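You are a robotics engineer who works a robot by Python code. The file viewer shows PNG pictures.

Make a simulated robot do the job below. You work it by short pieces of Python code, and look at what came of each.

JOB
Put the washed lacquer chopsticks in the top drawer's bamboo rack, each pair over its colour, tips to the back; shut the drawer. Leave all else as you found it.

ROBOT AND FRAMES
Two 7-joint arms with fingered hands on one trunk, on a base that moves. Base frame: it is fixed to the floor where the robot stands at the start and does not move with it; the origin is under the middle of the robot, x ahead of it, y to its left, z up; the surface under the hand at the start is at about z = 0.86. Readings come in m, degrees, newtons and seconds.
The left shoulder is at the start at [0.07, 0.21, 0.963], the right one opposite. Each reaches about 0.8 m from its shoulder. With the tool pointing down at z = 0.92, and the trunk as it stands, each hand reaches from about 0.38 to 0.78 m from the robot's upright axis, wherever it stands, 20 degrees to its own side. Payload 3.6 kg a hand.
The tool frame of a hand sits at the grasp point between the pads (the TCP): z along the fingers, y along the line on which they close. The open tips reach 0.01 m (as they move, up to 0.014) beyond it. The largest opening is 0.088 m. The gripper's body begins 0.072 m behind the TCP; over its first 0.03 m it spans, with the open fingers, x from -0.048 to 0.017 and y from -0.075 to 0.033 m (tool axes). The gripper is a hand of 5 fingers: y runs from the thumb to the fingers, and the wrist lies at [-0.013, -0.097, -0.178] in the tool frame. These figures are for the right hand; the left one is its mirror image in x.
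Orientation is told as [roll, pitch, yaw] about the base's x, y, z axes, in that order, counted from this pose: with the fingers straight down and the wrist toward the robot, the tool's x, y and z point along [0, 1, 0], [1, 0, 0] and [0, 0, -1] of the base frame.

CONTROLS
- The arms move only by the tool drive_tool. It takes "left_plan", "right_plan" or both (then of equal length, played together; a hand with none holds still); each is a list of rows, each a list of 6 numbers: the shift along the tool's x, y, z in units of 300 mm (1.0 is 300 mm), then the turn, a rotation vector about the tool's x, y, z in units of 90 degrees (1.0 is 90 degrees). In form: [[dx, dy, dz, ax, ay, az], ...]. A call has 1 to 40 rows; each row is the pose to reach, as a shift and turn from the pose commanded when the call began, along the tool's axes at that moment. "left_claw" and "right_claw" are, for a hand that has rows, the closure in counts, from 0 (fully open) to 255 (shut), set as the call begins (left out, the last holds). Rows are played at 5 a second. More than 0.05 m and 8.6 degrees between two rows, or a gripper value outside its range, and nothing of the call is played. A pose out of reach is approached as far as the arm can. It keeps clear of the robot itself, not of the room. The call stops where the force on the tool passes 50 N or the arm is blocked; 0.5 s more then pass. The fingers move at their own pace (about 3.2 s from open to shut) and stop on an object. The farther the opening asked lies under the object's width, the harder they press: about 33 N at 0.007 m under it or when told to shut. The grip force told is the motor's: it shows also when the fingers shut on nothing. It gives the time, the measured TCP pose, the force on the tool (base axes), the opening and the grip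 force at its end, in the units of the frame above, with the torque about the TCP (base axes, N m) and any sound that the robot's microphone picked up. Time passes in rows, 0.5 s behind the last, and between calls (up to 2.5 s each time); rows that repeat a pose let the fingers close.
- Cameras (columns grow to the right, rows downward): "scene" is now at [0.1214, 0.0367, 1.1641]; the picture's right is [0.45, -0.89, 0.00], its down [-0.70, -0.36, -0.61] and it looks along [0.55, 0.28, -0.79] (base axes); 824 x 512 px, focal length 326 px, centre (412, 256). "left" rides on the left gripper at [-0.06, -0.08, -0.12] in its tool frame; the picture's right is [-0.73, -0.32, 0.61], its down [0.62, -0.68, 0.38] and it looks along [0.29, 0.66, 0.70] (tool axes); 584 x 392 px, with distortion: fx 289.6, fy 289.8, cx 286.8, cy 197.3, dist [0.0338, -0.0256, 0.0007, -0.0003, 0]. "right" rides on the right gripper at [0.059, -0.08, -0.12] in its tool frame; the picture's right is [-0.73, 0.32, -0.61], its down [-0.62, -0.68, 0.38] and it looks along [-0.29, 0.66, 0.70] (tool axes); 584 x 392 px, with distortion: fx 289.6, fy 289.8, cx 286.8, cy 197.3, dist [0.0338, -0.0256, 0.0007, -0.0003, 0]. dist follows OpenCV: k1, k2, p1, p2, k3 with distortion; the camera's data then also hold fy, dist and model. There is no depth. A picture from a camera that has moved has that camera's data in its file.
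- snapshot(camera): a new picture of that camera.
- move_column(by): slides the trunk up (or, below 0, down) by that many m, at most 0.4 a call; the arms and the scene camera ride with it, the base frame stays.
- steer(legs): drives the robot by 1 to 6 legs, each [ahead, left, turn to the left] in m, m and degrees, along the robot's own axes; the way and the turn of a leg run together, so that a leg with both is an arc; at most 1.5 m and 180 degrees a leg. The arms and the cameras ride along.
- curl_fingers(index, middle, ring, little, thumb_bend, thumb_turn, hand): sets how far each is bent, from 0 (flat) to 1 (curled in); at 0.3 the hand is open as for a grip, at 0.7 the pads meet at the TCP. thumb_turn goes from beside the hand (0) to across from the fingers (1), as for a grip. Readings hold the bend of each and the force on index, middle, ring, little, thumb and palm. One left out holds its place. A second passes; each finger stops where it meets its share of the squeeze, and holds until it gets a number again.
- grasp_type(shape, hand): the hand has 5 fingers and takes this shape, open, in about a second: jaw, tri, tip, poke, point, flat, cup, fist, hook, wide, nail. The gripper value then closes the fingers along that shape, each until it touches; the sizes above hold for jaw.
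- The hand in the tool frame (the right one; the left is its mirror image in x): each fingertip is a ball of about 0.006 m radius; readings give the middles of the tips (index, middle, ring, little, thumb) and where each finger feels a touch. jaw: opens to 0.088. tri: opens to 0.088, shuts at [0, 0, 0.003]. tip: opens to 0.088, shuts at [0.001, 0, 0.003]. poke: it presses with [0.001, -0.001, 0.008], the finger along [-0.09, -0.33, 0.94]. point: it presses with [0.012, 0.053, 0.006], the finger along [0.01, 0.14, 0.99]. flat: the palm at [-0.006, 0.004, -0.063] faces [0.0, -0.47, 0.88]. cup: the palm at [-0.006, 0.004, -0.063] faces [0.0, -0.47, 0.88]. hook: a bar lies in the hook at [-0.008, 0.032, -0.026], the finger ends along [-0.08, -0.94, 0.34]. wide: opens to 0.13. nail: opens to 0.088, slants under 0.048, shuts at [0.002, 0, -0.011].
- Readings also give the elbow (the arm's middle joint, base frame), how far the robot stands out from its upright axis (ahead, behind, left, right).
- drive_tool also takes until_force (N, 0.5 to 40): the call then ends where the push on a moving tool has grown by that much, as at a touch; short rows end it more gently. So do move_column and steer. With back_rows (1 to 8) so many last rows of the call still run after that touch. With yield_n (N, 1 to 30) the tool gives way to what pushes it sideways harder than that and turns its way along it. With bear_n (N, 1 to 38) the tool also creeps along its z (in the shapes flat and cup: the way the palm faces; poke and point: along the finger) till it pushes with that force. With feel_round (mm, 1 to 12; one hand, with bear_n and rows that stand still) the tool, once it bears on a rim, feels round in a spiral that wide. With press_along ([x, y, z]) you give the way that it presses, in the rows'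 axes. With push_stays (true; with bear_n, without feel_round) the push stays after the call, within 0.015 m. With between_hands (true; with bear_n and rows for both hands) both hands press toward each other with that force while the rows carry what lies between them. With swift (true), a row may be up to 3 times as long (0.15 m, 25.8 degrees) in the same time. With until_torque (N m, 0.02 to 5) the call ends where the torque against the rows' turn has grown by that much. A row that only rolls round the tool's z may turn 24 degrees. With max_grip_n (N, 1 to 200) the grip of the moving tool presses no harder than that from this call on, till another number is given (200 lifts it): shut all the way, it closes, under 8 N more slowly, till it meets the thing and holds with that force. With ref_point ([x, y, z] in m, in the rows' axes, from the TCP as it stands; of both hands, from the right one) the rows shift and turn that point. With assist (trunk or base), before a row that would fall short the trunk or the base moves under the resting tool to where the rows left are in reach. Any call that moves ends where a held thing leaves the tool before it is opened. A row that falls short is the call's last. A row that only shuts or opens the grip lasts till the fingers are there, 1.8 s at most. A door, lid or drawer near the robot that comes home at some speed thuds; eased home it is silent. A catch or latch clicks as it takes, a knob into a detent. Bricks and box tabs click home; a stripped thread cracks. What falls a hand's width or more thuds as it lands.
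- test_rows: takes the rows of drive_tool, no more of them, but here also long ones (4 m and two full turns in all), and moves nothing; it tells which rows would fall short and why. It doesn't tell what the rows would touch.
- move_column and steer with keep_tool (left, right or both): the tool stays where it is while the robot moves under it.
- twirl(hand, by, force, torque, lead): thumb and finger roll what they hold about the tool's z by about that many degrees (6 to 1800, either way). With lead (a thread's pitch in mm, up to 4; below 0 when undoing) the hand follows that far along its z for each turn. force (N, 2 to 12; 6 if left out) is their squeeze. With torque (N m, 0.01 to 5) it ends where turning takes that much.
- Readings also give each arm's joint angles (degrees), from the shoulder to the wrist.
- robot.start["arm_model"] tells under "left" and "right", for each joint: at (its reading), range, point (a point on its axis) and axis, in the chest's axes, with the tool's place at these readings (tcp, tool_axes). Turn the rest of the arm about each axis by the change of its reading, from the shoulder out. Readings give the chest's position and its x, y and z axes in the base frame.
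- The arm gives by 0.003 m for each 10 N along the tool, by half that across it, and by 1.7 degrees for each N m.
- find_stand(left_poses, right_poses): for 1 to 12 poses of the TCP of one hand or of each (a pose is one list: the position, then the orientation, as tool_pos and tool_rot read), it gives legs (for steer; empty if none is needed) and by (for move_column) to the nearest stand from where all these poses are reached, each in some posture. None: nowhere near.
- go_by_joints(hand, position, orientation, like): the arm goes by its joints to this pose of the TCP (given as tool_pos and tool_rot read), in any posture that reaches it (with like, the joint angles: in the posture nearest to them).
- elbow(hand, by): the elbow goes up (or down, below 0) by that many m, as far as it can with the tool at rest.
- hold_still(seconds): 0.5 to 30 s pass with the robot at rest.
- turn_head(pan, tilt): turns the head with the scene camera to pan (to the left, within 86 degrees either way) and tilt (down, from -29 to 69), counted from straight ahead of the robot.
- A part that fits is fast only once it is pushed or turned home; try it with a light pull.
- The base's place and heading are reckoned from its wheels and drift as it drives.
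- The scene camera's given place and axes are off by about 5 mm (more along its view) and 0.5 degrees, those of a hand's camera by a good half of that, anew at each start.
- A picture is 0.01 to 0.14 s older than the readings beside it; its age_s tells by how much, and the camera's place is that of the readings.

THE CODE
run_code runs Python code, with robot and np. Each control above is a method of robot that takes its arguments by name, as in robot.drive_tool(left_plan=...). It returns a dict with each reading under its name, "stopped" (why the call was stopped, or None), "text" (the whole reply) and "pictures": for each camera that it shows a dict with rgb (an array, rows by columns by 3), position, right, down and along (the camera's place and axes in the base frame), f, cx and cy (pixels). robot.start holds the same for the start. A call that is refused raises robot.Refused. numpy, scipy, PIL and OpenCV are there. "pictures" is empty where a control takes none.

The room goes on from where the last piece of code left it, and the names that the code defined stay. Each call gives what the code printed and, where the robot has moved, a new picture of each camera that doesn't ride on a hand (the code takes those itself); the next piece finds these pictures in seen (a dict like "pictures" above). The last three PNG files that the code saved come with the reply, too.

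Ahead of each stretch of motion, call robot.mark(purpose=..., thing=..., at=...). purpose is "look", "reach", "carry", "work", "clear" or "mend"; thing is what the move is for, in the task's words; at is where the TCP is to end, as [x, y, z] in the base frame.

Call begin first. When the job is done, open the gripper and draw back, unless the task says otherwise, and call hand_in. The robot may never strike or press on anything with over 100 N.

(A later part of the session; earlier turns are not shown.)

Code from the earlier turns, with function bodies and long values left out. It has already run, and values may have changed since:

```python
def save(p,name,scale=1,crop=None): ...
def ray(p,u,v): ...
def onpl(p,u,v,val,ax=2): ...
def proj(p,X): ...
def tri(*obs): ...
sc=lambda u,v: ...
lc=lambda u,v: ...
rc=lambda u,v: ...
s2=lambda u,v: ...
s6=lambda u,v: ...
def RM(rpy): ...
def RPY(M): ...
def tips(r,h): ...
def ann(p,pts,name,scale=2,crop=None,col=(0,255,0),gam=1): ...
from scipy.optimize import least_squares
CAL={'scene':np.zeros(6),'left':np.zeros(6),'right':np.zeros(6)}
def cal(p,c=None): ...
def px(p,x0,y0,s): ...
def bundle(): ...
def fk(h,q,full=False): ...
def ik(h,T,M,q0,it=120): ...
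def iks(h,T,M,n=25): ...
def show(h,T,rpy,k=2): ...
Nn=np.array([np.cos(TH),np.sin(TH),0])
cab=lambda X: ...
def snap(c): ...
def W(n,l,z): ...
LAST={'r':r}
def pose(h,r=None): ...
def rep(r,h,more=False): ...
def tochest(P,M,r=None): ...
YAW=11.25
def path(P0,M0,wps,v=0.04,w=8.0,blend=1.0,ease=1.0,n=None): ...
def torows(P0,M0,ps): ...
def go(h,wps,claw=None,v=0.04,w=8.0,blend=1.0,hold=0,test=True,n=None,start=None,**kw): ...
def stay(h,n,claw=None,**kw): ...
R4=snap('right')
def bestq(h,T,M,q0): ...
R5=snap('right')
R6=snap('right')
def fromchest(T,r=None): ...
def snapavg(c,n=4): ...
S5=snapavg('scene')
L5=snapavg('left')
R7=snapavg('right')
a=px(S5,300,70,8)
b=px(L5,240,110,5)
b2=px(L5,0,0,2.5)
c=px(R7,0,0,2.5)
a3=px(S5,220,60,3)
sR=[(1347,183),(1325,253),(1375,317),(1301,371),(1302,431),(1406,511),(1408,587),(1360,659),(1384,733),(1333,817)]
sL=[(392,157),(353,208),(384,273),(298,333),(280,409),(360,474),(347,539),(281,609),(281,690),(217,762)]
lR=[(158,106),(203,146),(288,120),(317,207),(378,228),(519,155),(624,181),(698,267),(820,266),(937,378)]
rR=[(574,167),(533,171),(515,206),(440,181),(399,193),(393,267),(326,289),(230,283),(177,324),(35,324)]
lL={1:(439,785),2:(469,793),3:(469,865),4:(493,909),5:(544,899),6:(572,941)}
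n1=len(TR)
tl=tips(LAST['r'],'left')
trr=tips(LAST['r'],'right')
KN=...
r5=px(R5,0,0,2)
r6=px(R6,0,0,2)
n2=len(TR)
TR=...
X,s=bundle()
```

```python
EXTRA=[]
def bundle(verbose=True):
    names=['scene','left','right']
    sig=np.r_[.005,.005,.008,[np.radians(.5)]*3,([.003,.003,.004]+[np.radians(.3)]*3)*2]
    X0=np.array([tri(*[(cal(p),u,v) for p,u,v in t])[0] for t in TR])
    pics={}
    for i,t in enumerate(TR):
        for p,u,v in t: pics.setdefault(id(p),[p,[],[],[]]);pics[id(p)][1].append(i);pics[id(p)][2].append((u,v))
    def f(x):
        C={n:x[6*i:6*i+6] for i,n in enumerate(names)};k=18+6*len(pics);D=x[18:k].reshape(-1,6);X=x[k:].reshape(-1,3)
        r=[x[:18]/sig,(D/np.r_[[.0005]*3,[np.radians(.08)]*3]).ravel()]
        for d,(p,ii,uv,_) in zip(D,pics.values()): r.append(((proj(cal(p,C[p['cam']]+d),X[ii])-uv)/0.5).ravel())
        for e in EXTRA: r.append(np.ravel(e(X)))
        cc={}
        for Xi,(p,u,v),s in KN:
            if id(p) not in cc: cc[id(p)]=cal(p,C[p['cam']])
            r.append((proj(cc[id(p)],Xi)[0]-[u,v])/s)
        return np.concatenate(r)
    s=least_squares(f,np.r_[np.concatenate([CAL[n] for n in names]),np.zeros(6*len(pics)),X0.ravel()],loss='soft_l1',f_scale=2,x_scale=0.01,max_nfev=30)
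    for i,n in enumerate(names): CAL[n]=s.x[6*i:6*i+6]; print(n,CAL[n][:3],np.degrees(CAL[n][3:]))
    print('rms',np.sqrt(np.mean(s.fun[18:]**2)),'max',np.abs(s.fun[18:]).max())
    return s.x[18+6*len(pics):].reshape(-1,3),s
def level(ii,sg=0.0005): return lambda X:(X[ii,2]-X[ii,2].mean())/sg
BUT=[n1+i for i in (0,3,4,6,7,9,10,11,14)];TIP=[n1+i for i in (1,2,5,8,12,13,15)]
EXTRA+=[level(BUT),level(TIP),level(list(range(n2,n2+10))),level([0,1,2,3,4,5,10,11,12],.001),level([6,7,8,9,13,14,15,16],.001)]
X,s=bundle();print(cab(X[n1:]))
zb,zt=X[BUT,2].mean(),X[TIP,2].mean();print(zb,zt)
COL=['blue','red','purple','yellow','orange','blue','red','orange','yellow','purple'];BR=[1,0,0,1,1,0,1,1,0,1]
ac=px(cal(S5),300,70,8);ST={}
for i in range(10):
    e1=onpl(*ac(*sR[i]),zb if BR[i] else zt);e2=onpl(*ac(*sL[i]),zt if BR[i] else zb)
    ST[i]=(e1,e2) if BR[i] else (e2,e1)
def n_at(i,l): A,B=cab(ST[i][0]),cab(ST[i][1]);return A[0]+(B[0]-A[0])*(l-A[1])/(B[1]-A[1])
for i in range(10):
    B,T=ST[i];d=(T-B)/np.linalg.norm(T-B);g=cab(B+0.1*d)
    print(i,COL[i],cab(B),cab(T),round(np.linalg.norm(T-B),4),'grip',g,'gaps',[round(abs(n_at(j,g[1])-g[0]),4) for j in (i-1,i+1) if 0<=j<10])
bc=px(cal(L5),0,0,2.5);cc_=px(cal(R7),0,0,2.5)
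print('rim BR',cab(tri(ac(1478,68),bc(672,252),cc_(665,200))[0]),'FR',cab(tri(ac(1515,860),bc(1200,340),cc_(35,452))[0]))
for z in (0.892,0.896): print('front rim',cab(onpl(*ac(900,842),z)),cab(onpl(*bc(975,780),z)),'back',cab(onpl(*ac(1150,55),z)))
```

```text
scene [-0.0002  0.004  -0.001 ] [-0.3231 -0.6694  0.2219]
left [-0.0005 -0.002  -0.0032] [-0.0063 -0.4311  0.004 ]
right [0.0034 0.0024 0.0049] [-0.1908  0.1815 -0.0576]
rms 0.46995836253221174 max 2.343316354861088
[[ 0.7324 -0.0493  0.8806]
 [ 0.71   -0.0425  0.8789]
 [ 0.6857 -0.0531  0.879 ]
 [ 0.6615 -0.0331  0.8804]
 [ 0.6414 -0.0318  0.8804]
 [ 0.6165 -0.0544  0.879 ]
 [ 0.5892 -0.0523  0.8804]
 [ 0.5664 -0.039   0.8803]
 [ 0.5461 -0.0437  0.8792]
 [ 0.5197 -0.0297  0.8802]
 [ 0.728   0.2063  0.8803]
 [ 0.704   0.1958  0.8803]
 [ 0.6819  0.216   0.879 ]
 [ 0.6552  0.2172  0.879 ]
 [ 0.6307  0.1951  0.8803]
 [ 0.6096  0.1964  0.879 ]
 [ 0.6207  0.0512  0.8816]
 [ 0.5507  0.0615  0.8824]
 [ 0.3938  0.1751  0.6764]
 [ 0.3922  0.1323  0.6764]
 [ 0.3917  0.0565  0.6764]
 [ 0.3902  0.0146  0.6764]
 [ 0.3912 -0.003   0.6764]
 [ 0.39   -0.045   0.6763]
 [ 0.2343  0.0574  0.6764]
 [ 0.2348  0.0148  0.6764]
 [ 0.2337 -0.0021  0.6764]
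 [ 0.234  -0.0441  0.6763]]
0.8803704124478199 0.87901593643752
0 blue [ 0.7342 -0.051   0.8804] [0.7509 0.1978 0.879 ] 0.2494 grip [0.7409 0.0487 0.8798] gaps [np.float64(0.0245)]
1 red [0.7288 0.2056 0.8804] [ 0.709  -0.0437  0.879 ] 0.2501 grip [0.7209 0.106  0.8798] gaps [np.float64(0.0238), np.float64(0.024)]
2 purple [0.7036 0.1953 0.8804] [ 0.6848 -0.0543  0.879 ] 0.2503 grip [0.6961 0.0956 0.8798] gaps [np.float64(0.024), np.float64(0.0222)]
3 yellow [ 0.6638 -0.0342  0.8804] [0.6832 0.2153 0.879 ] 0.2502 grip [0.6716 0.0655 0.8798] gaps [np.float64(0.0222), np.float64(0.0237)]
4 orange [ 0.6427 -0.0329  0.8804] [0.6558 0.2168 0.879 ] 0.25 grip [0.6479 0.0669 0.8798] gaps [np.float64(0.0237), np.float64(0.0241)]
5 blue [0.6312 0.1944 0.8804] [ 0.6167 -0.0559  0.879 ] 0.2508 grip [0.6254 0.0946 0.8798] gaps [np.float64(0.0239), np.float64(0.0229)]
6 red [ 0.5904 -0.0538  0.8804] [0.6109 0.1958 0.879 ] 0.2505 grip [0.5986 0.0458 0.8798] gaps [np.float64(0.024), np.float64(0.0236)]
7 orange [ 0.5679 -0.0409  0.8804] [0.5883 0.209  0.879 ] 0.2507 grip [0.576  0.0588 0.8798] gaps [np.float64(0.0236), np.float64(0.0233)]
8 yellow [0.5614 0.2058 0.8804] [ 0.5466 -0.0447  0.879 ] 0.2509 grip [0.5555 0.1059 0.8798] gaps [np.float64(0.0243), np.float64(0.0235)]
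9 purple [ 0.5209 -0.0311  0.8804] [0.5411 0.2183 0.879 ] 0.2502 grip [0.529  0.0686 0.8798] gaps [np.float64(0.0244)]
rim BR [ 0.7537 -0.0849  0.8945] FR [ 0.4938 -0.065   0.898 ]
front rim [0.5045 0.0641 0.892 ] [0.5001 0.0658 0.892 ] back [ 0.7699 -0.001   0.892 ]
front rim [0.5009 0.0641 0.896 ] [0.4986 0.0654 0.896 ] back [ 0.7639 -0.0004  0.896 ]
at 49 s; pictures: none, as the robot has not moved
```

```python
GS=0.100
def grasp_pose(i,gs=None):
    B,T=ST[i];d=(T-B)/np.linalg.norm(T-B);g=B+(gs or GS)*d
    x=d if BR[i] else -d
    return g,float(np.degrees(np.arctan2(-x[0],x[1])))
UP=np.array([0,0,1.])
g,yw=grasp_pose(9);print(cab(g),yw)
robot.mark(purpose='reach',thing='purple lacquer chopstick',at=(g+0.002*UP).tolist())
Mg=RM([0,0,yw])
r=go('left',[(g+0.028*UP,Mg)],claw=214,n=11)
rep(r,'left',True)
L6=snapavg('left',2);S6=snapavg('scene',2)
def stickpts(i,ss=(0,0.05,0.1,0.145,0.2,0.25)):
    B,T=ST[i];d=(T-B)/np.linalg.norm(T-B);return [B+s*d for s in ss]
pts=stickpts(9)+stickpts(8)+stickpts(7)+list(tips(r,'left'))
ann(cal(L6),pts,'l.png',4,(130,60,520,392));ann(cal(S6),pts,'s.png',6,(300,70,500,200));
```

```text
[0.529  0.0686 0.8798] 6.613697836411568
t 52.9 stop None | cab [0.5286 0.0699 0.9077] [0.1, 0.1, 6.4] F [-0.9, -0.2, -0.6] gap 0.0142 grip 0.0 ff [0.0, 0.0, 0.0, 0.0, 0.0, 0.1] q [96.5, 23.9, -106.1, 108.0, 53.0, -71.5, 89.8]
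    ["left joints allow a turn about the tool's z of: [130.0, -90.0]"]
t 52.9 stop None | cab [0.5286 0.0699 0.9077] [0.1, 0.1, 6.4] F [-0.9, -0.2, -0.6] gap 0.0142 grip 0.0 ff [0.0, 0.0, 0.0, 0.0, 0.0, 0.1] q [96.5, 23.9, -106.1, 108.0, 53.0, -71.5, 89.8]
    ["left joints allow a turn about the tool's z of: [130.0, -90.0]"]
    tips [[-0.0072, 0.0126, 0.0026], [0.008, 0.0129, 0.0031], [0.0214, -0.0055, -0.046], [0.0317, -0.007, -0.0515], [-0.0002, -0.0142, 0.0015]] bend [0.64, 0.63, 0.95, 0.96, 0.64, 1.0] elbow [0.3672 0.3691 1.161 ]
at 53 s; pictures: scene, l.png, s.png
```

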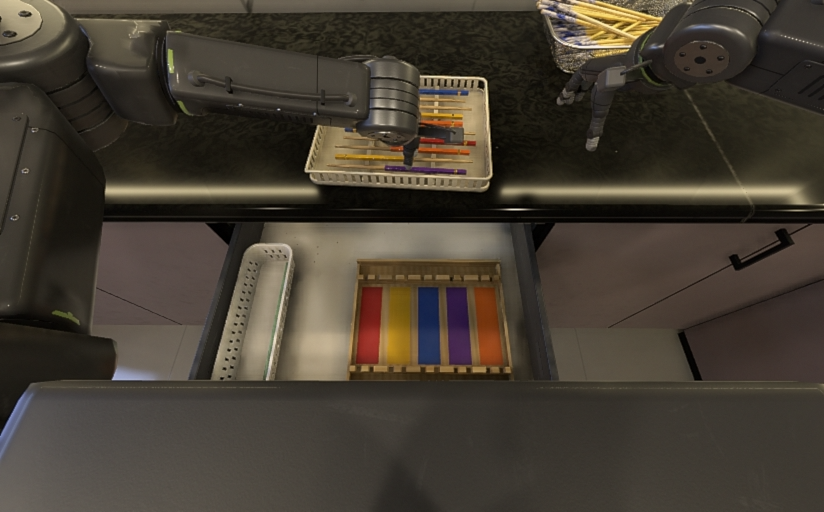

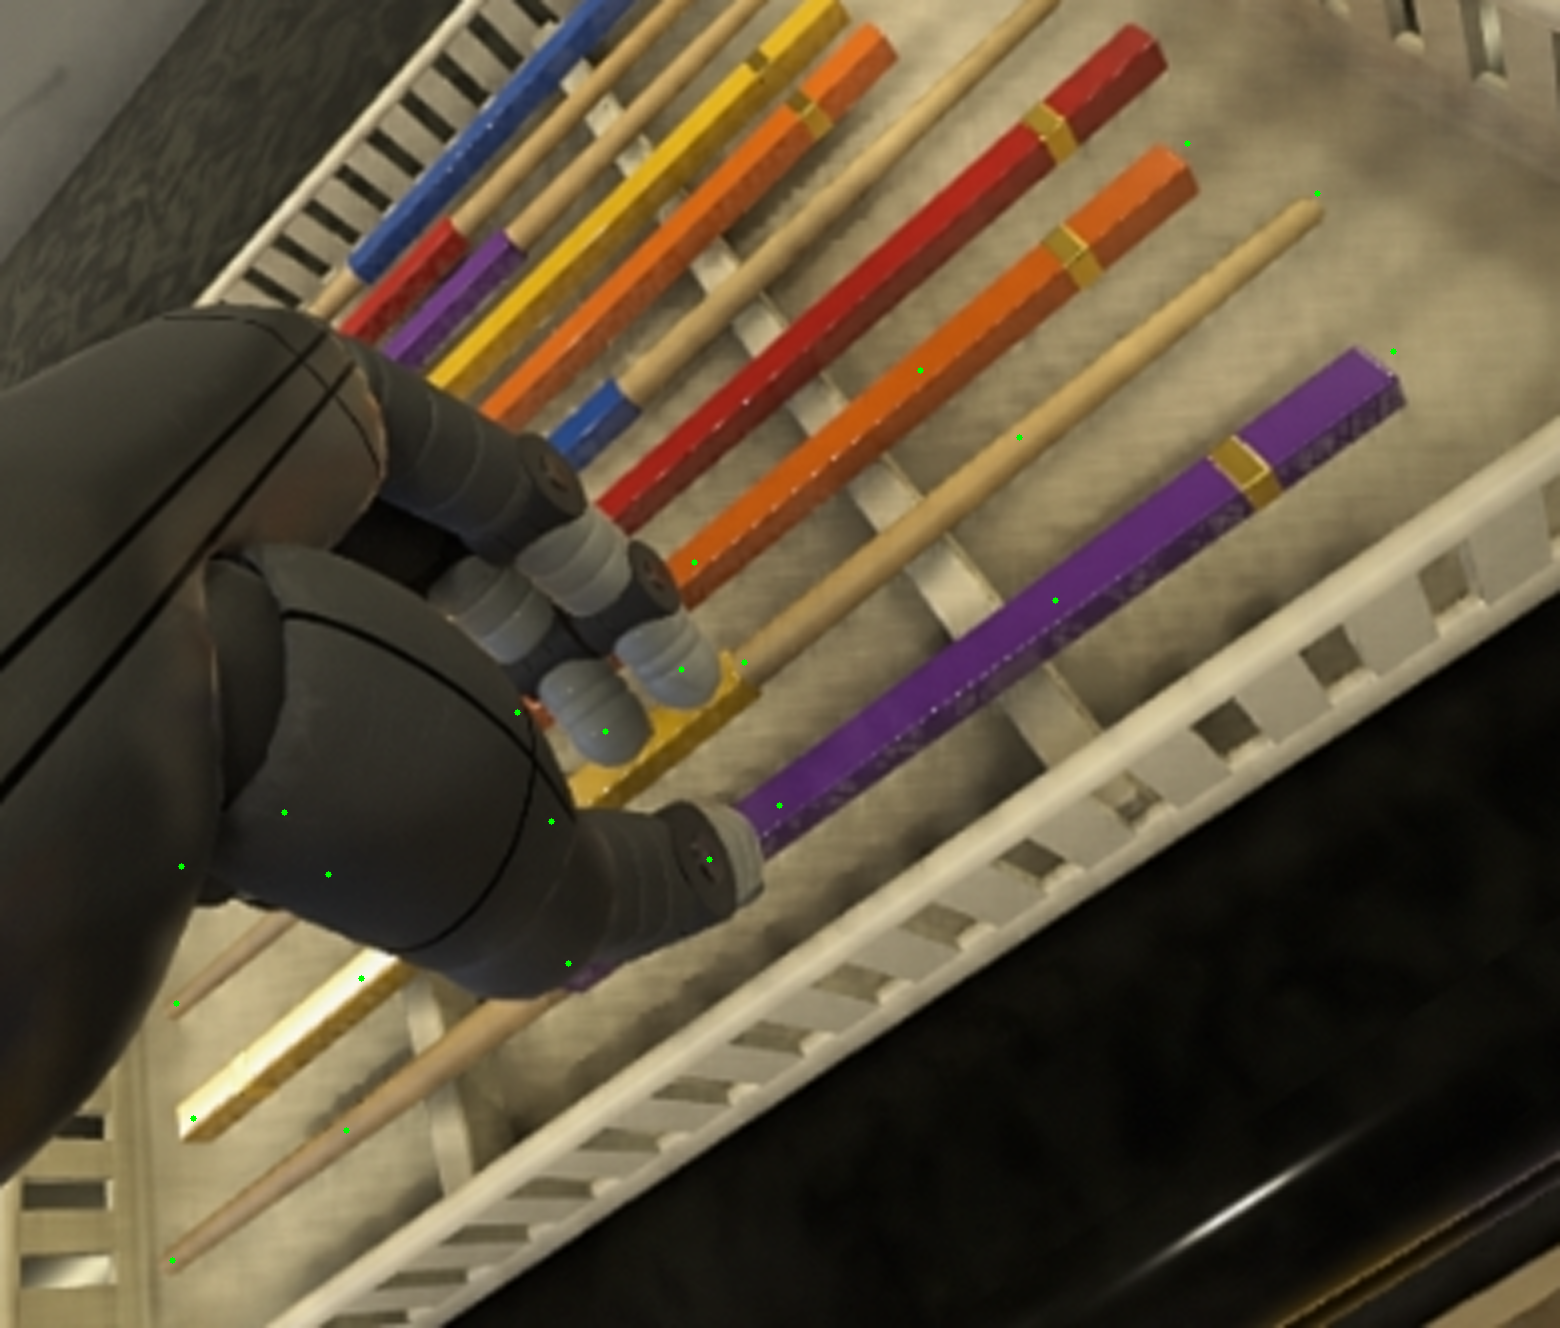

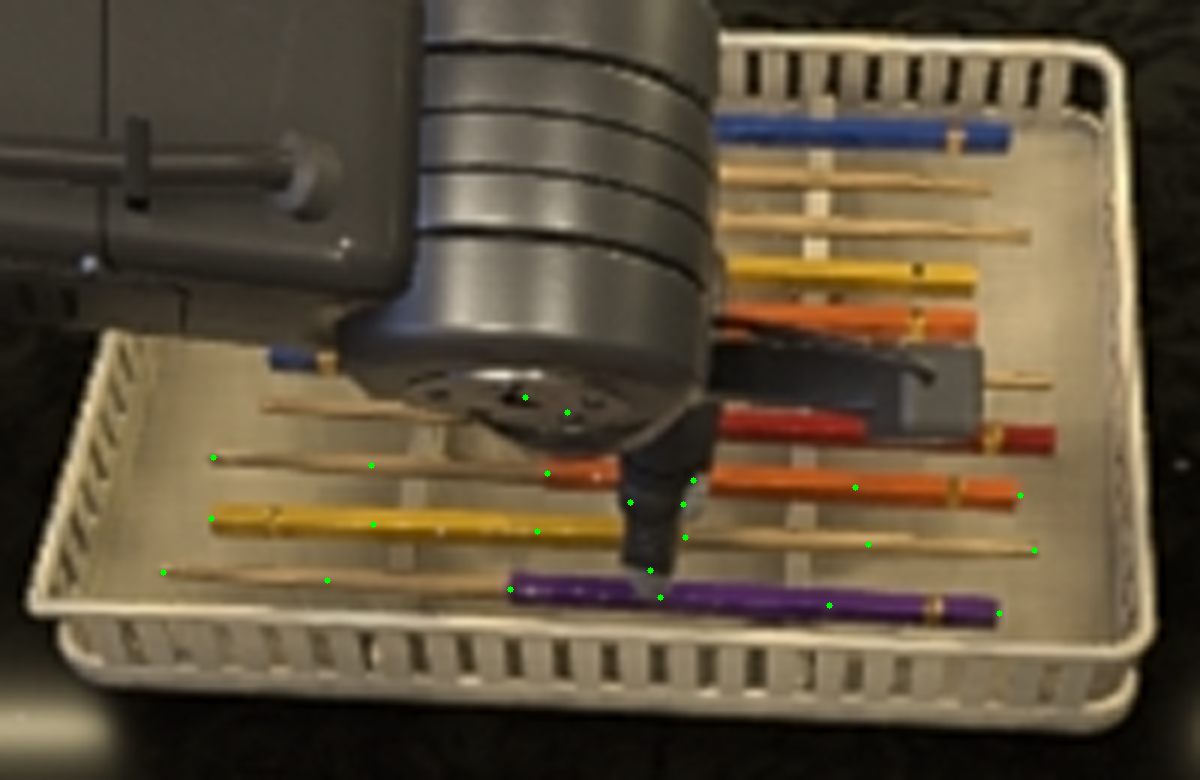

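```python
b=px(L6,130,60,4);a=px(S5,300,70,8)
for i,uv in {4:(882,40),6:(1149,44),7:(1180,166),8:(1318,204),9:(1382,375),16:(626,393),17:(742,672)}.items(): TR[n1+i].append(b(*uv))
n3=len(TR)
TR+=[[a(*sL[7]),b(172,1013)],[a(*sL[8]),b(193,1126)],[a(*sL[9]),b(168,1270)]]
BUT.append(n3+1);TIP+=[n3,n3+2]
tl=tips(r,'left');KN+=[(tl[0],b(677,667),1.2),(tl[1],b(607,725),1.2)]
X,s=bundle();zb,zt=X[BUT,2].mean(),X[TIP,2].mean();print(zb,zt)
ac=px(cal(S5),300,70,8)
LE={i:X[n1+9+i] for i in range(1,7)};LE.update({7:X[n3],8:X[n3+1],9:X[n3+2]});LE[0]=onpl(*ac(*sL[0]),zt)
for i in range(10):
    ST[i]=(X[n1+i],LE[i]) if BR[i] else (LE[i],X[n1+i]);print(i,cab(grasp_pose(i)[0]),round(grasp_pose(i)[1],1))
g,yw=grasp_pose(9);Mg=RM([0,0,yw])
assert abs(cab(g)[0]-0.528)<0.002 and abs(g[2]-0.88)<0.002
r=go('left',[(g+0.0015*UP+0.0005*Nn,Mg)],v=0.008,blend=0.5,until_force=5,test=False)
L7=snap('left');ann(cal(L7),stickpts(9)+list(tips(r,'left')),'l.png',4,(200,130,420,340))
if r['stopped'] is None:
    r=stay('left',1,255,max_grip_n=8)
    L8=snap('left');ann(cal(L8),stickpts(9)+stickpts(8)+list(tips(r,'left')),'l2.png',3,(100,40,540,392))
```

```text
scene [-0.0003  0.0042 -0.0015] [-0.3375 -0.6788  0.2004]
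left [-0.0006 -0.0018 -0.0042] [-0.0112 -0.3704 -0.0469]
right [0.0034 0.0024 0.0044] [-0.2257  0.1377 -0.1181]
rms 0.47215136520813467 max 2.406903322219307
0.8801314831220098 0.8789555373780463
0 [0.7395 0.0507 0.8798] 6.9
1 [0.7202 0.1071 0.8796] 7.1
2 [0.696  0.0966 0.8796] 7.1
3 [0.6691 0.0669 0.8797] 6.7
4 [0.6463 0.0684 0.8796] 8.1
5 [0.6244 0.0958 0.8796] 8.0
6 [0.5968 0.0476 0.8797] 6.6
7 [0.5743 0.061  0.8796] 6.5
8 [0.5541 0.1071 0.8797] 7.9
9 [0.5274 0.0705 0.8796] 6.6
t 54.7 stop None | cab [0.5305 0.0713 0.8799] [0.1, 0.2, 6.4] F [1.2, -0.1, 0.6] gap 0.0141 grip 0.0 ff [0.0, 0.1, 0.0, 0.1, 1.5, 0.0] q [96.1, 22.7, -110.9, 107.0, 50.6, -67.9, 93.0]
    ['left_touch: [-, -, -, -, [-0.0002, -0.0281, -0.0159]]', "left joints allow a turn about the tool's z of: [50.0, -90.0]"]
t 56.6 stop None | cab [0.5302 0.0713 0.8797] [0.1, 0.1, 6.4] F [0.5, 0.4, -0.1] gap 0.0039 grip 8.1 ff [3.3, 4.2, 0.0, 0.0, 7.6, 0.0] q [96.1, 22.7, -110.9, 107.0, 50.5, -67.9, 93.1]
    ['left_mean force: [0.13, 0.13, 0.04]', 'left_touch: [[-0.0068, 0.005, 0.0029], [0.0069, 0.0036, 0.0022], -, -, [-0.0006, -0.0025, 0.0022]]', 'right_mean force: [0.27, -0.02, -0.07]', "left joints allow a turn about the tool's z of: [50.0, -90.0]"]
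    tips [[-0.007, 0.0086, 0.0033], [0.0064, 0.0087, 0.0029], [0.0212, -0.0049, -0.051], [0.0304, -0.0072, -0.0554], [0.0001, -0.0071, 0.0028]] bend [0.68, 0.68, 0.98, 1.0, 0.69, 1.0] elbow [0.3711 0.3625 1.1527]
at 57 s; pictures: scene, l.png, l2.png
```

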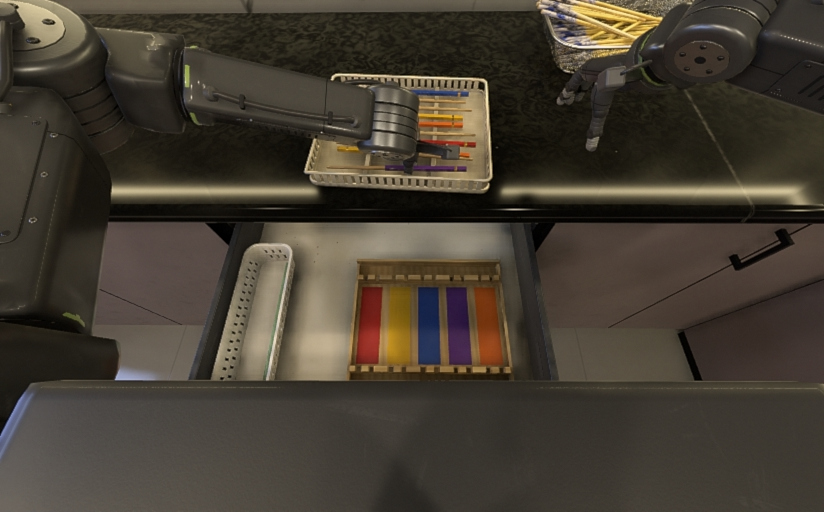

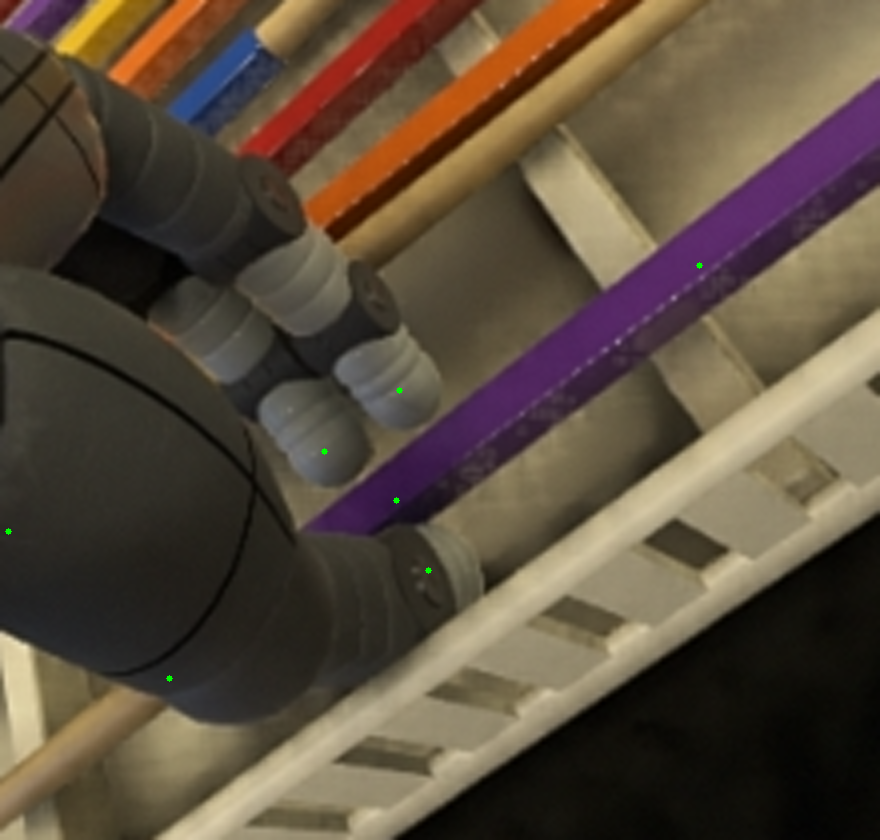

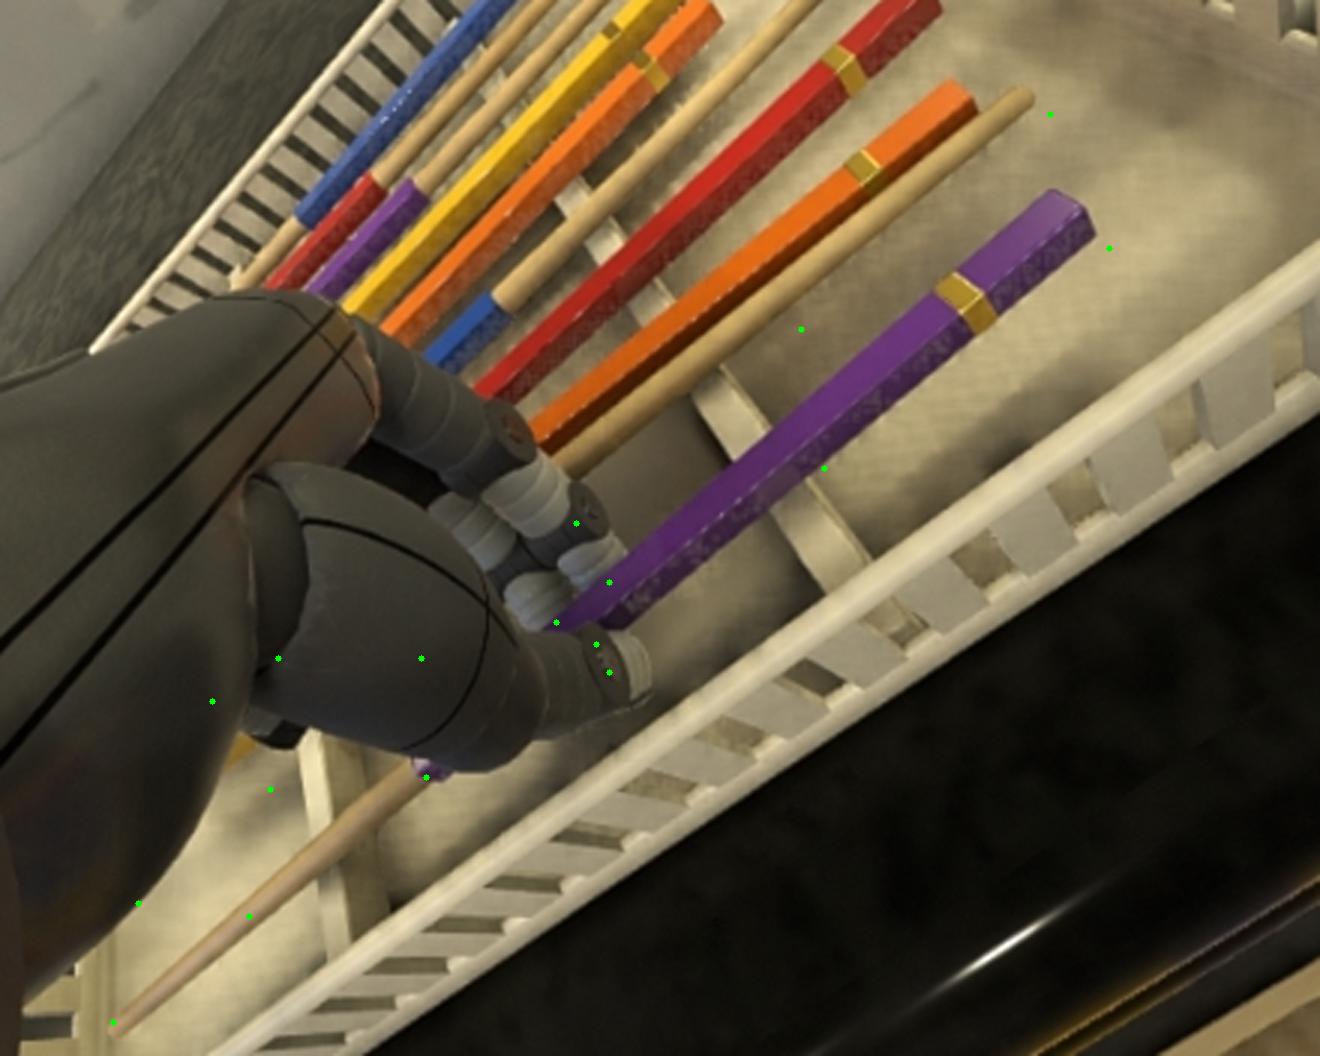

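```python
a9=px(cal(S5),340,250,9)
FS=[(165,1068),(282,1069),(457,1071),(574,1072),(749,1073),(872,1074),(1043,1076),(1164,1077),(1333,1078),(1457,1079)]
BS=[(232,243),(334,243),(486,243),(594,243),(742,244),(848,244),(1004,245),(1104,245),(1258,246),(1362,246)]
FC=[(202,334),(385,334),(703,335),(887,336),(955,338),(1141,339),(143,1024),(346,1025),(704,1029),(906,1030),(984,1031),(1188,1032)]
print(np.array([cab(onpl(*a9(*p),0.672)) for p in FC]))
SF=np.array([onpl(*a9(*p),0.697) for p in FS]);SB=np.array([onpl(*a9(*p),0.697) for p in BS]);print(np.hstack([cab(SF),cab(SB)]))
print('back wall',cab(onpl(*a9(800,95),0.699)))
a3=px(cal(S5),220,60,3);print('counter edge',cab(onpl(*a3(600,487),0.83)),cab(onpl(*a3(600,487),0.84)),'side',cab(onpl(*a3(985,940),0.77)),cab(onpl(*a3(945,940),0.665)))
def down(yaw,pitch=0,roll=0): return RM([roll,pitch,YAW+yaw])
def carry_wps(h,l,zh=0.725):
    P,M=pose(h);sg=-1 if h=='left' else 1;c=cab(P)
    lv=max(l,-0.03 if h=='left' else 0.0)
    return [(W(c[0],c[1],0.925),M,0.014),(W(0.40,(c[1]*2+lv)/3,0.925),down(sg*35)),(W(0.285,(c[1]+2*lv)/3,0.895),down(sg*55)),(W(0.283,lv,0.79),down(sg*68)),(W(0.285,l,zh),down(sg*90),0.025)]
P0,M0=pose('left');wps=carry_wps('left',cab(SF[7])[1]);ps=path(P0,M0,wps)
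for p,m in ps: print(cab(p),round(RPY(m)[2]-YAW),'butt',cab(p-0.1*m[:,0]),'tip',cab(p+0.15*m[:,0]))
print(robot.test_rows(left_plan=torows(P0,M0,ps))['text'])
```

```text
[[ 0.3885  0.1747  0.672 ]
 [ 0.3883  0.1309  0.672 ]
 [ 0.3877  0.0551  0.672 ]
 [ 0.3873  0.0113  0.672 ]
 [ 0.3867 -0.0049  0.672 ]
 [ 0.3863 -0.049   0.672 ]
 [ 0.2299  0.1759  0.672 ]
 [ 0.2296  0.1325  0.672 ]
 [ 0.2287  0.056   0.672 ]
 [ 0.2284  0.013   0.672 ]
 [ 0.2282 -0.0036  0.672 ]
 [ 0.2279 -0.0469  0.672 ]]
[[ 0.2171  0.1662  0.697   0.4011  0.1649  0.697 ]
 [ 0.2169  0.1423  0.697   0.401   0.1411  0.697 ]
 [ 0.2164  0.1065  0.697   0.4008  0.1056  0.697 ]
 [ 0.2162  0.0826  0.697   0.4007  0.0804  0.697 ]
 [ 0.216   0.047   0.697   0.4003  0.046   0.697 ]
 [ 0.2158  0.022   0.697   0.4002  0.0213  0.697 ]
 [ 0.2153 -0.0127  0.697   0.3997 -0.0149  0.697 ]
 [ 0.2151 -0.0372  0.697   0.3996 -0.0381  0.697 ]
 [ 0.2149 -0.0714  0.697   0.3992 -0.0737  0.697 ]
 [ 0.2147 -0.0965  0.697   0.3991 -0.0978  0.697 ]]
back wall [0.438  0.0317 0.699 ]
counter edge [0.4488 0.0514 0.83  ] [0.4421 0.0516 0.84  ] side [ 0.1984 -0.152   0.77  ] [ 0.2128 -0.1668  0.665 ]
[0.5302 0.0713 0.8831] -5 butt [ 0.5217 -0.0283  0.8829] tip [0.5429 0.2208 0.8834]
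[0.5302 0.0713 0.8931] -5 butt [ 0.5217 -0.0283  0.8929] tip [0.5429 0.2208 0.8934]
[0.5302 0.0713 0.9068] -5 butt [ 0.5217 -0.0283  0.9066] tip [0.5429 0.2208 0.9071]
[0.5261 0.0703 0.9189] -6 butt [ 0.516  -0.0292  0.9187] tip [0.5413 0.2195 0.9191]
[0.5064 0.0652 0.9246] -10 butt [ 0.4884 -0.0332  0.9244] tip [0.5334 0.2127 0.9248]
[0.4736 0.0567 0.925 ] -18 butt [ 0.4428 -0.0385  0.9249] tip [0.5199 0.1994 0.9251]
[0.4398 0.0479 0.925 ] -26 butt [ 0.3963 -0.0422  0.925 ] tip [0.5051 0.183  0.9251]
[0.4055 0.0388 0.9233] -33 butt [ 0.3506 -0.0448  0.9233] tip [0.488  0.1641 0.9233]
[0.37   0.0287 0.9171] -40 butt [ 0.3054 -0.0477  0.9171] tip [0.4668 0.1433 0.9171]
[0.3336 0.018  0.9077] -47 butt [ 0.261  -0.0507  0.9077] tip [0.4425 0.1212 0.9077]
[0.3014 0.0072 0.8949] -53 butt [ 0.2218 -0.0534  0.8949] tip [0.4207 0.0981 0.8949]
[ 0.2857 -0.0043  0.8692] -58 butt [ 0.2008 -0.0572  0.8692] tip [0.4129 0.0752 0.8692]
[ 0.2838 -0.0162  0.8329] -63 butt [ 0.195  -0.0621  0.8329] tip [0.4171 0.0526 0.8329]
[ 0.2834 -0.0264  0.7983] -68 butt [ 0.1907 -0.064   0.7983] tip [0.4224 0.03   0.7983]
[ 0.2836 -0.0321  0.7704] -75 butt [ 0.1872 -0.0585  0.7704] tip [0.4283 0.0075 0.7704]
[ 0.2843 -0.0348  0.7472] -82 butt [ 0.1852 -0.0479  0.7472] tip [ 0.433  -0.0151  0.7472]
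[ 0.2848 -0.0366  0.7305] -88 butt [ 0.1849 -0.0399  0.7305] tip [ 0.4348 -0.0317  0.7305]
[ 0.285  -0.0372  0.725 ] -90 butt [ 0.185  -0.0372  0.725 ] tip [ 0.435  -0.0372  0.725 ]
every row is in reach
left fingertips at the last pose, as now bent (base frame): [[0.282, 0.006, 0.722], [0.295, 0.01, 0.722], [0.306, 0.027, 0.776], [0.315, 0.029, 0.781], [0.286, 0.023, 0.723]]
at 57 s; pictures: scene
```

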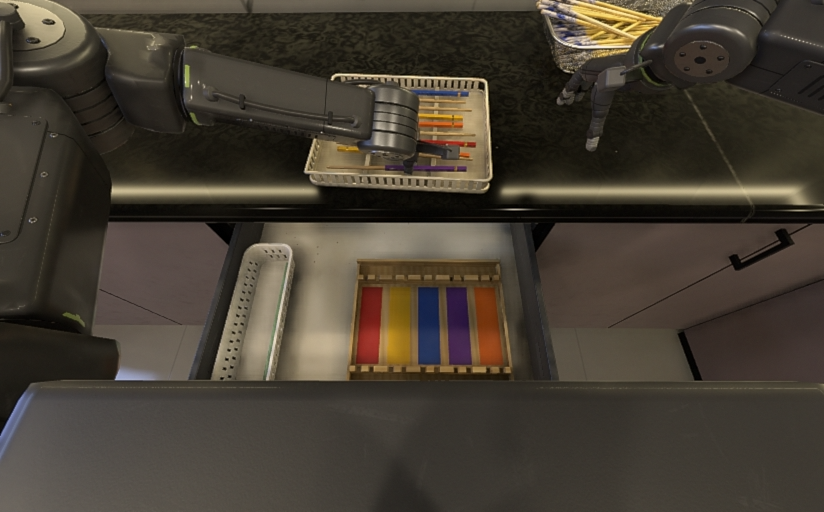

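```python
c6=px(cal(R4),0,220,6)
print('front rail',cab(onpl(*c6(492,457),0.697)),'front wall',[cab(onpl(*c6(*p),0.699)) for p in [(400,705),(400,742)]],'drawer front',[cab(onpl(*c6(*p),0.812)) for p in [(400,765),(400,1025)]])
robot.mark(purpose='carry',thing='purple lacquer chopstick',at=W(0.283,-0.0375,0.692).tolist())
wps[-1]=(W(0.283,-0.0375,0.72),down(-90.4),0.025)
r=go('left',wps,test=False);rep(r,'left',True)
L9=snapavg('left',2);S7=snapavg('scene',2)
def tool(h,pts): P,M=pose(h);return [P+M@np.array(p,float) for p in pts]
pts=list(SF)+list(SB)+tool('left',[(x,0.0008,0.001) for x in(-0.1,-0.05,0.05,0.1,0.148)])
ann(cal(L9),pts,'l.png',3,(60,0,584,392),gam=.8);ann(cal(S7),pts,'s.png',7,(340,240,520,385),gam=.75);
```

```text
front rail [0.2979 0.0372 0.697 ] front wall [array([0.2593, 0.0219, 0.699 ]), array([0.2548, 0.0181, 0.699 ])] drawer front [array([0.2471, 0.0215, 0.812 ]), array([0.2254, 0.003 , 0.812 ])]
t 60.8 stop None | cab [ 0.2817 -0.0404  0.7163] [-0.1, -0.1, -78.7] F [-0.3, -0.2, -0.3] gap 0.0039 grip 7.8 ff [3.5, 4.1, 0.0, 0.0, 7.6, 0.1] q [74.5, 11.0, -123.6, 111.7, 33.0, -31.8, 41.3]
    ['left_touch: [[-0.0066, 0.0044, 0.0034], [0.0065, 0.0039, 0.0031], -, -, [0.0, -0.0028, 0.0031]]', "left joints allow a turn about the tool's z of: [30.0, -50.0]"]
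t 60.8 stop None | cab [ 0.2817 -0.0404  0.7163] [-0.1, -0.1, -78.7] F [-0.3, -0.2, -0.3] gap 0.0039 grip 7.8 ff [3.5, 4.1, 0.0, 0.0, 7.6, 0.1] q [74.5, 11.0, -123.6, 111.7, 33.0, -31.8, 41.3]
    ['left_touch: [[-0.0066, 0.0044, 0.0034], [0.0065, 0.0039, 0.0031], -, -, [0.0, -0.0028, 0.0031]]', "left joints allow a turn about the tool's z of: [30.0, -50.0]"]
    tips [[-0.007, 0.0086, 0.0033], [0.0064, 0.0087, 0.0029], [0.021, -0.0044, -0.0534], [0.0312, -0.0051, -0.0582], [-0.0017, -0.0074, 0.0021]] bend [0.68, 0.68, 1.0, 1.0, 0.69, 1.0] elbow [0.3689 0.3042 1.0347]
at 61 s; pictures: scene, l.png, s.png
```

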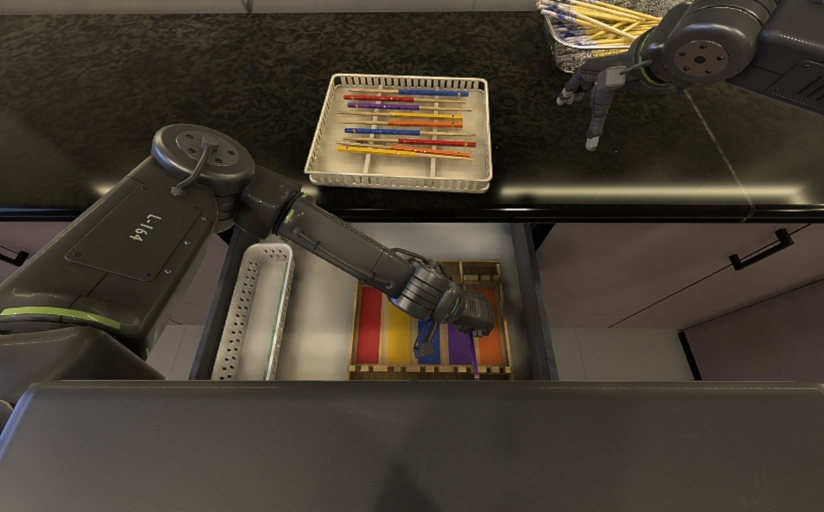

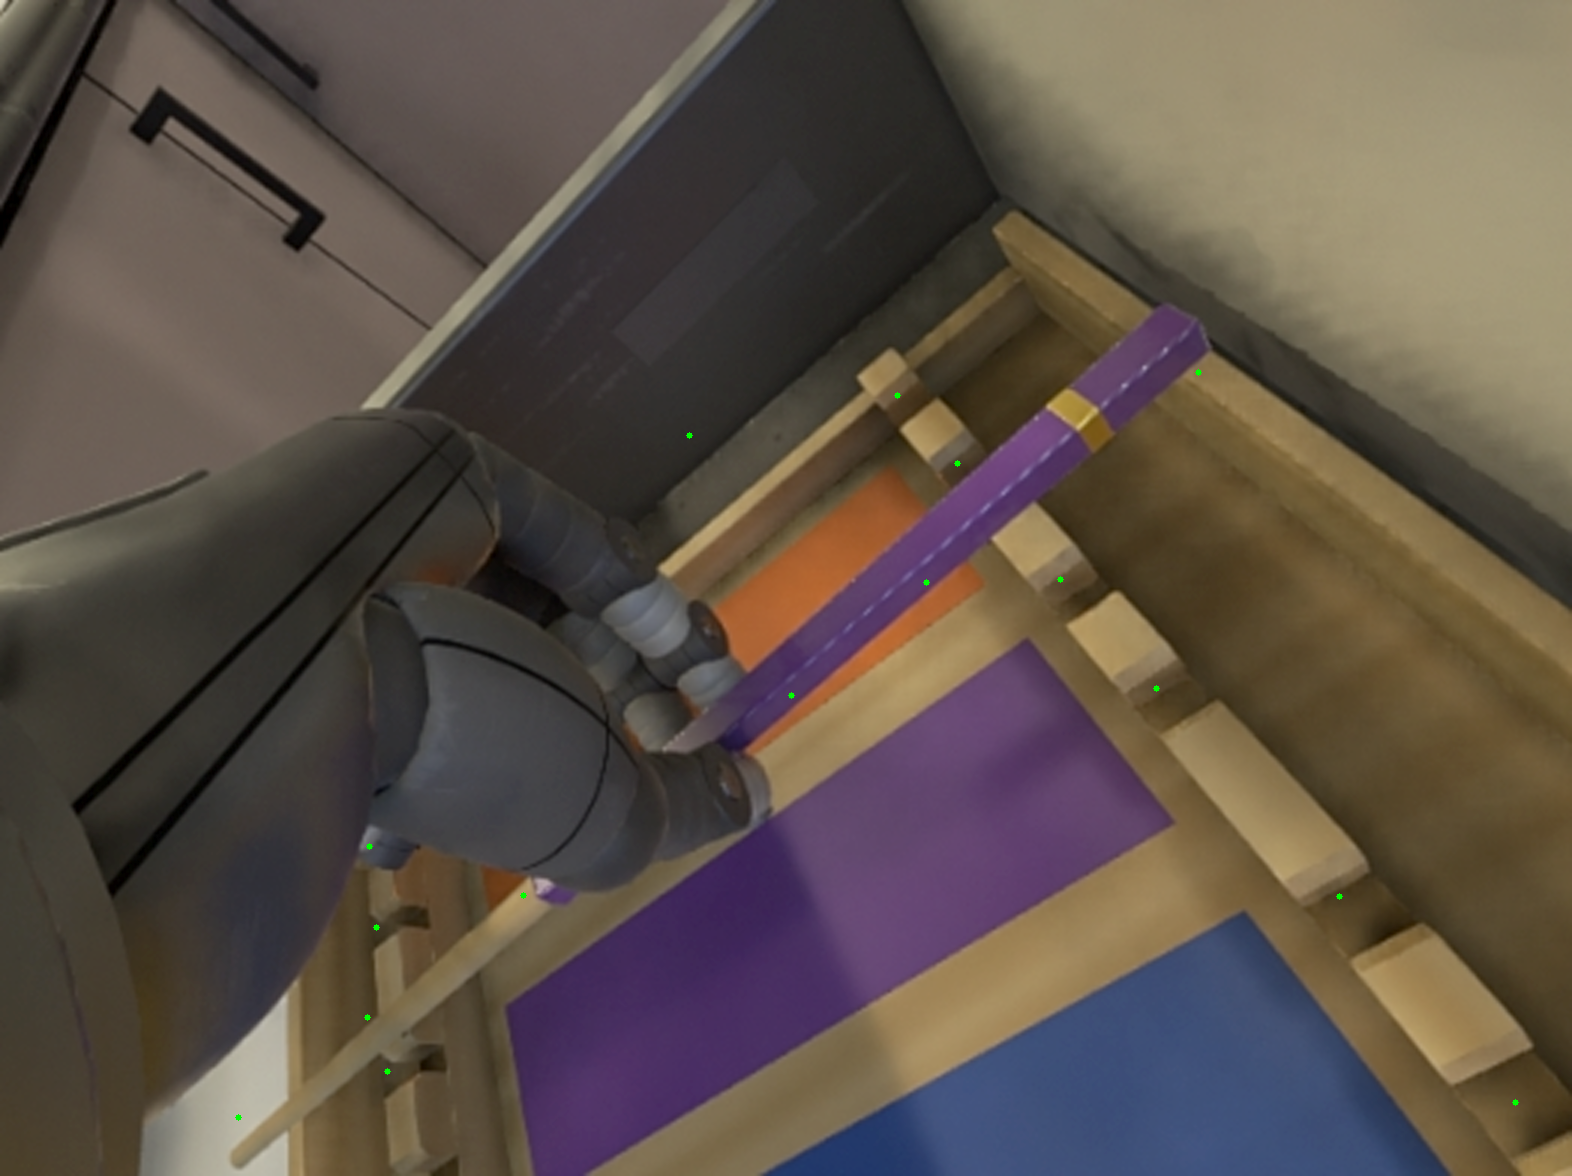

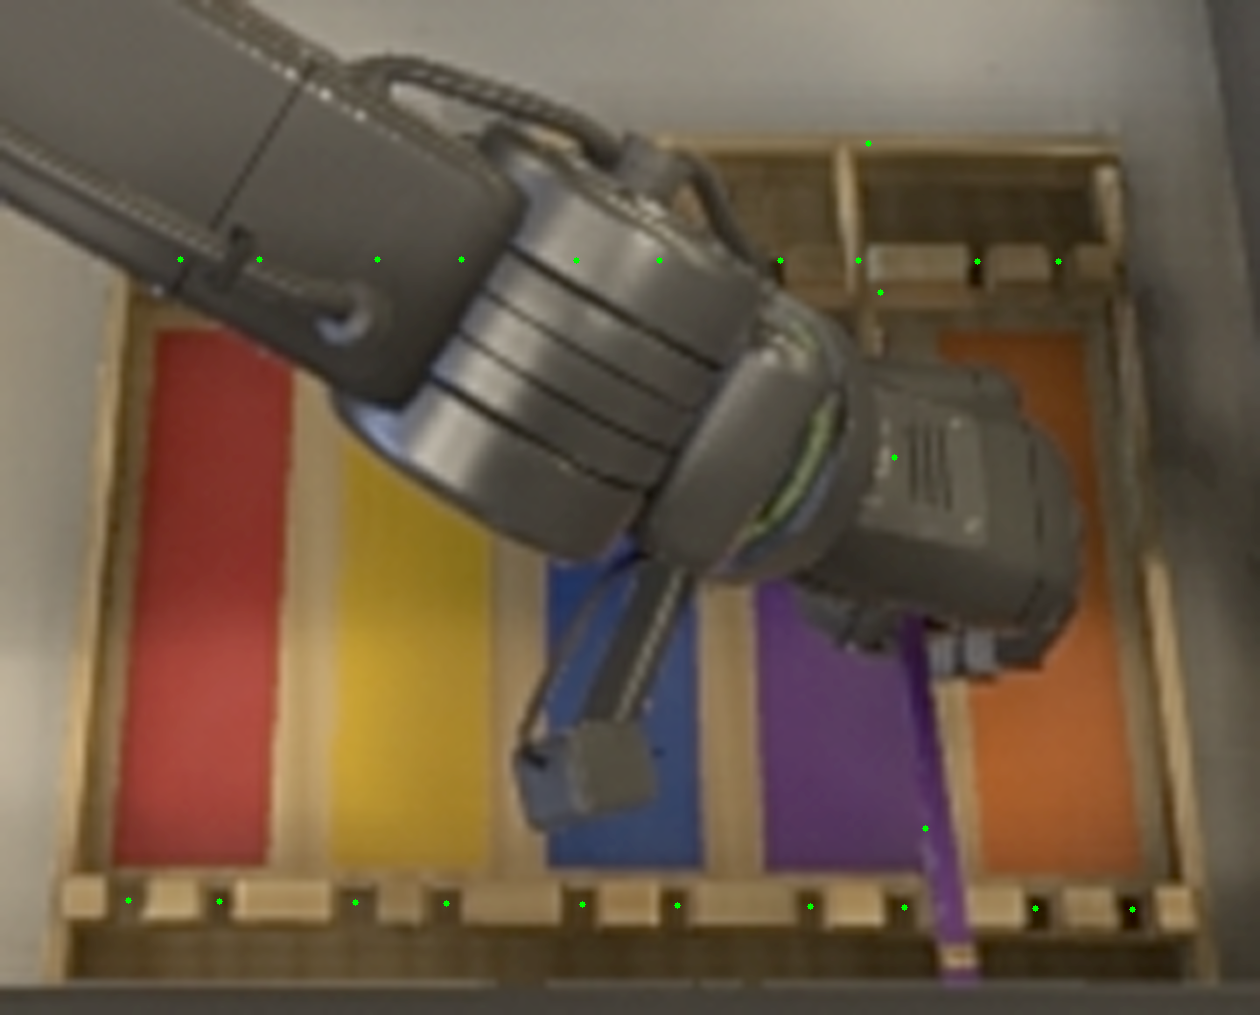

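```python
b=px(L9,60,0,3);a=px(S5,340,250,9)
n4=len(TR)
TR+=[[a(*p),b(*q)] for p,q in [((1188,1032),(1028,636)),((984,1031),(1175,822)),((1141,339),(505,1003)),((906,1030),(1246,910)),((1471,1034),(892,466)),((1264,1033),(984,582)),((1101,1074),(1121,641)),((810,1072),(1442,1001)),((1394,1077),(934,431)),((961,1073),(1266,795)),((1056,245),(405,1120))]]
EXTRA+=[level(list(range(n4,n4+6))),level(list(range(n4+6,n4+10)))]
X,s=bundle();print(cab(X[n4:]))
for o in range(n4,len(TR)): print([ (proj(cal(p),X[o])[0]-[u,v]).round(1).tolist() for p,u,v in TR[o]])
b=px(cal(L9),60,0,3);a=px(cal(S7),340,240,7)
for nm,o in dict(tip=[a(843,148),b(236,1160)],band=[a(958,958),b(1074,410)]).items():
    Xx,e=tri(*o);P,M=pose('left');print(nm,cab(Xx),e,M.T@(Xx-P))
ann(cal(L9),[],'l.png',6,(390,170,584,392),gam=.8);ann(cal(L9),[],'l2.png',10,(120,270,260,392),gam=.8);ann(cal(S7),[],'s.png',7,(300,70,500,200));
```

```text
scene [-0.0012  0.004  -0.0021] [-0.3953 -0.6105  0.2451]
left [-0.0007 -0.0017 -0.0041] [-0.0272 -0.3421 -0.0357]
right [0.0033 0.0023 0.0045] [-0.2623  0.1479 -0.1242]
rms 0.4660417856589796 max 2.579877775015518
[[ 0.2265 -0.0459  0.6706]
 [ 0.2271 -0.0022  0.6706]
 [ 0.3854 -0.0482  0.6707]
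 [ 0.2271  0.014   0.6706]
 [ 0.2261 -0.1049  0.6705]
 [ 0.2265 -0.0621  0.6707]
 [ 0.2147 -0.023   0.6948]
 [ 0.2151  0.036   0.6949]
 [ 0.2142 -0.0834  0.695 ]
 [ 0.2143  0.0072  0.6948]
 [ 0.3991 -0.0269  0.694 ]]
[[-0.5, 0.5], [-0.3, 0.2]]
[[-0.6, 0.4], [-0.3, 0.2]]
[[-0.4, 0.3], [-0.1, 0.3]]
[[-0.4, 0.5], [-0.3, 0.2]]
[[-1.1, 0.5], [-0.4, 0.0]]
[[-0.4, 0.4], [-0.2, 0.2]]
[[-0.8, 0.3], [-0.4, 0.1]]
[[-0.6, 0.4], [-0.4, 0.2]]
[[-0.4, 0.2], [-0.2, 0.3]]
[[-1.7, 0.8], [-0.5, 0.1]]
[[-0.1, 0.6], [-0.2, 0.4]]
tip [ 0.4271 -0.0323  0.7167] [0.001, 0.001] [ 0.1454 -0.008  -0.0007]
band [ 0.1984 -0.0454  0.7218] [0.0003, 0.0003] [-0.0834  0.0049 -0.0053]
at 61 s; pictures: l.png, l2.png, s.png
```

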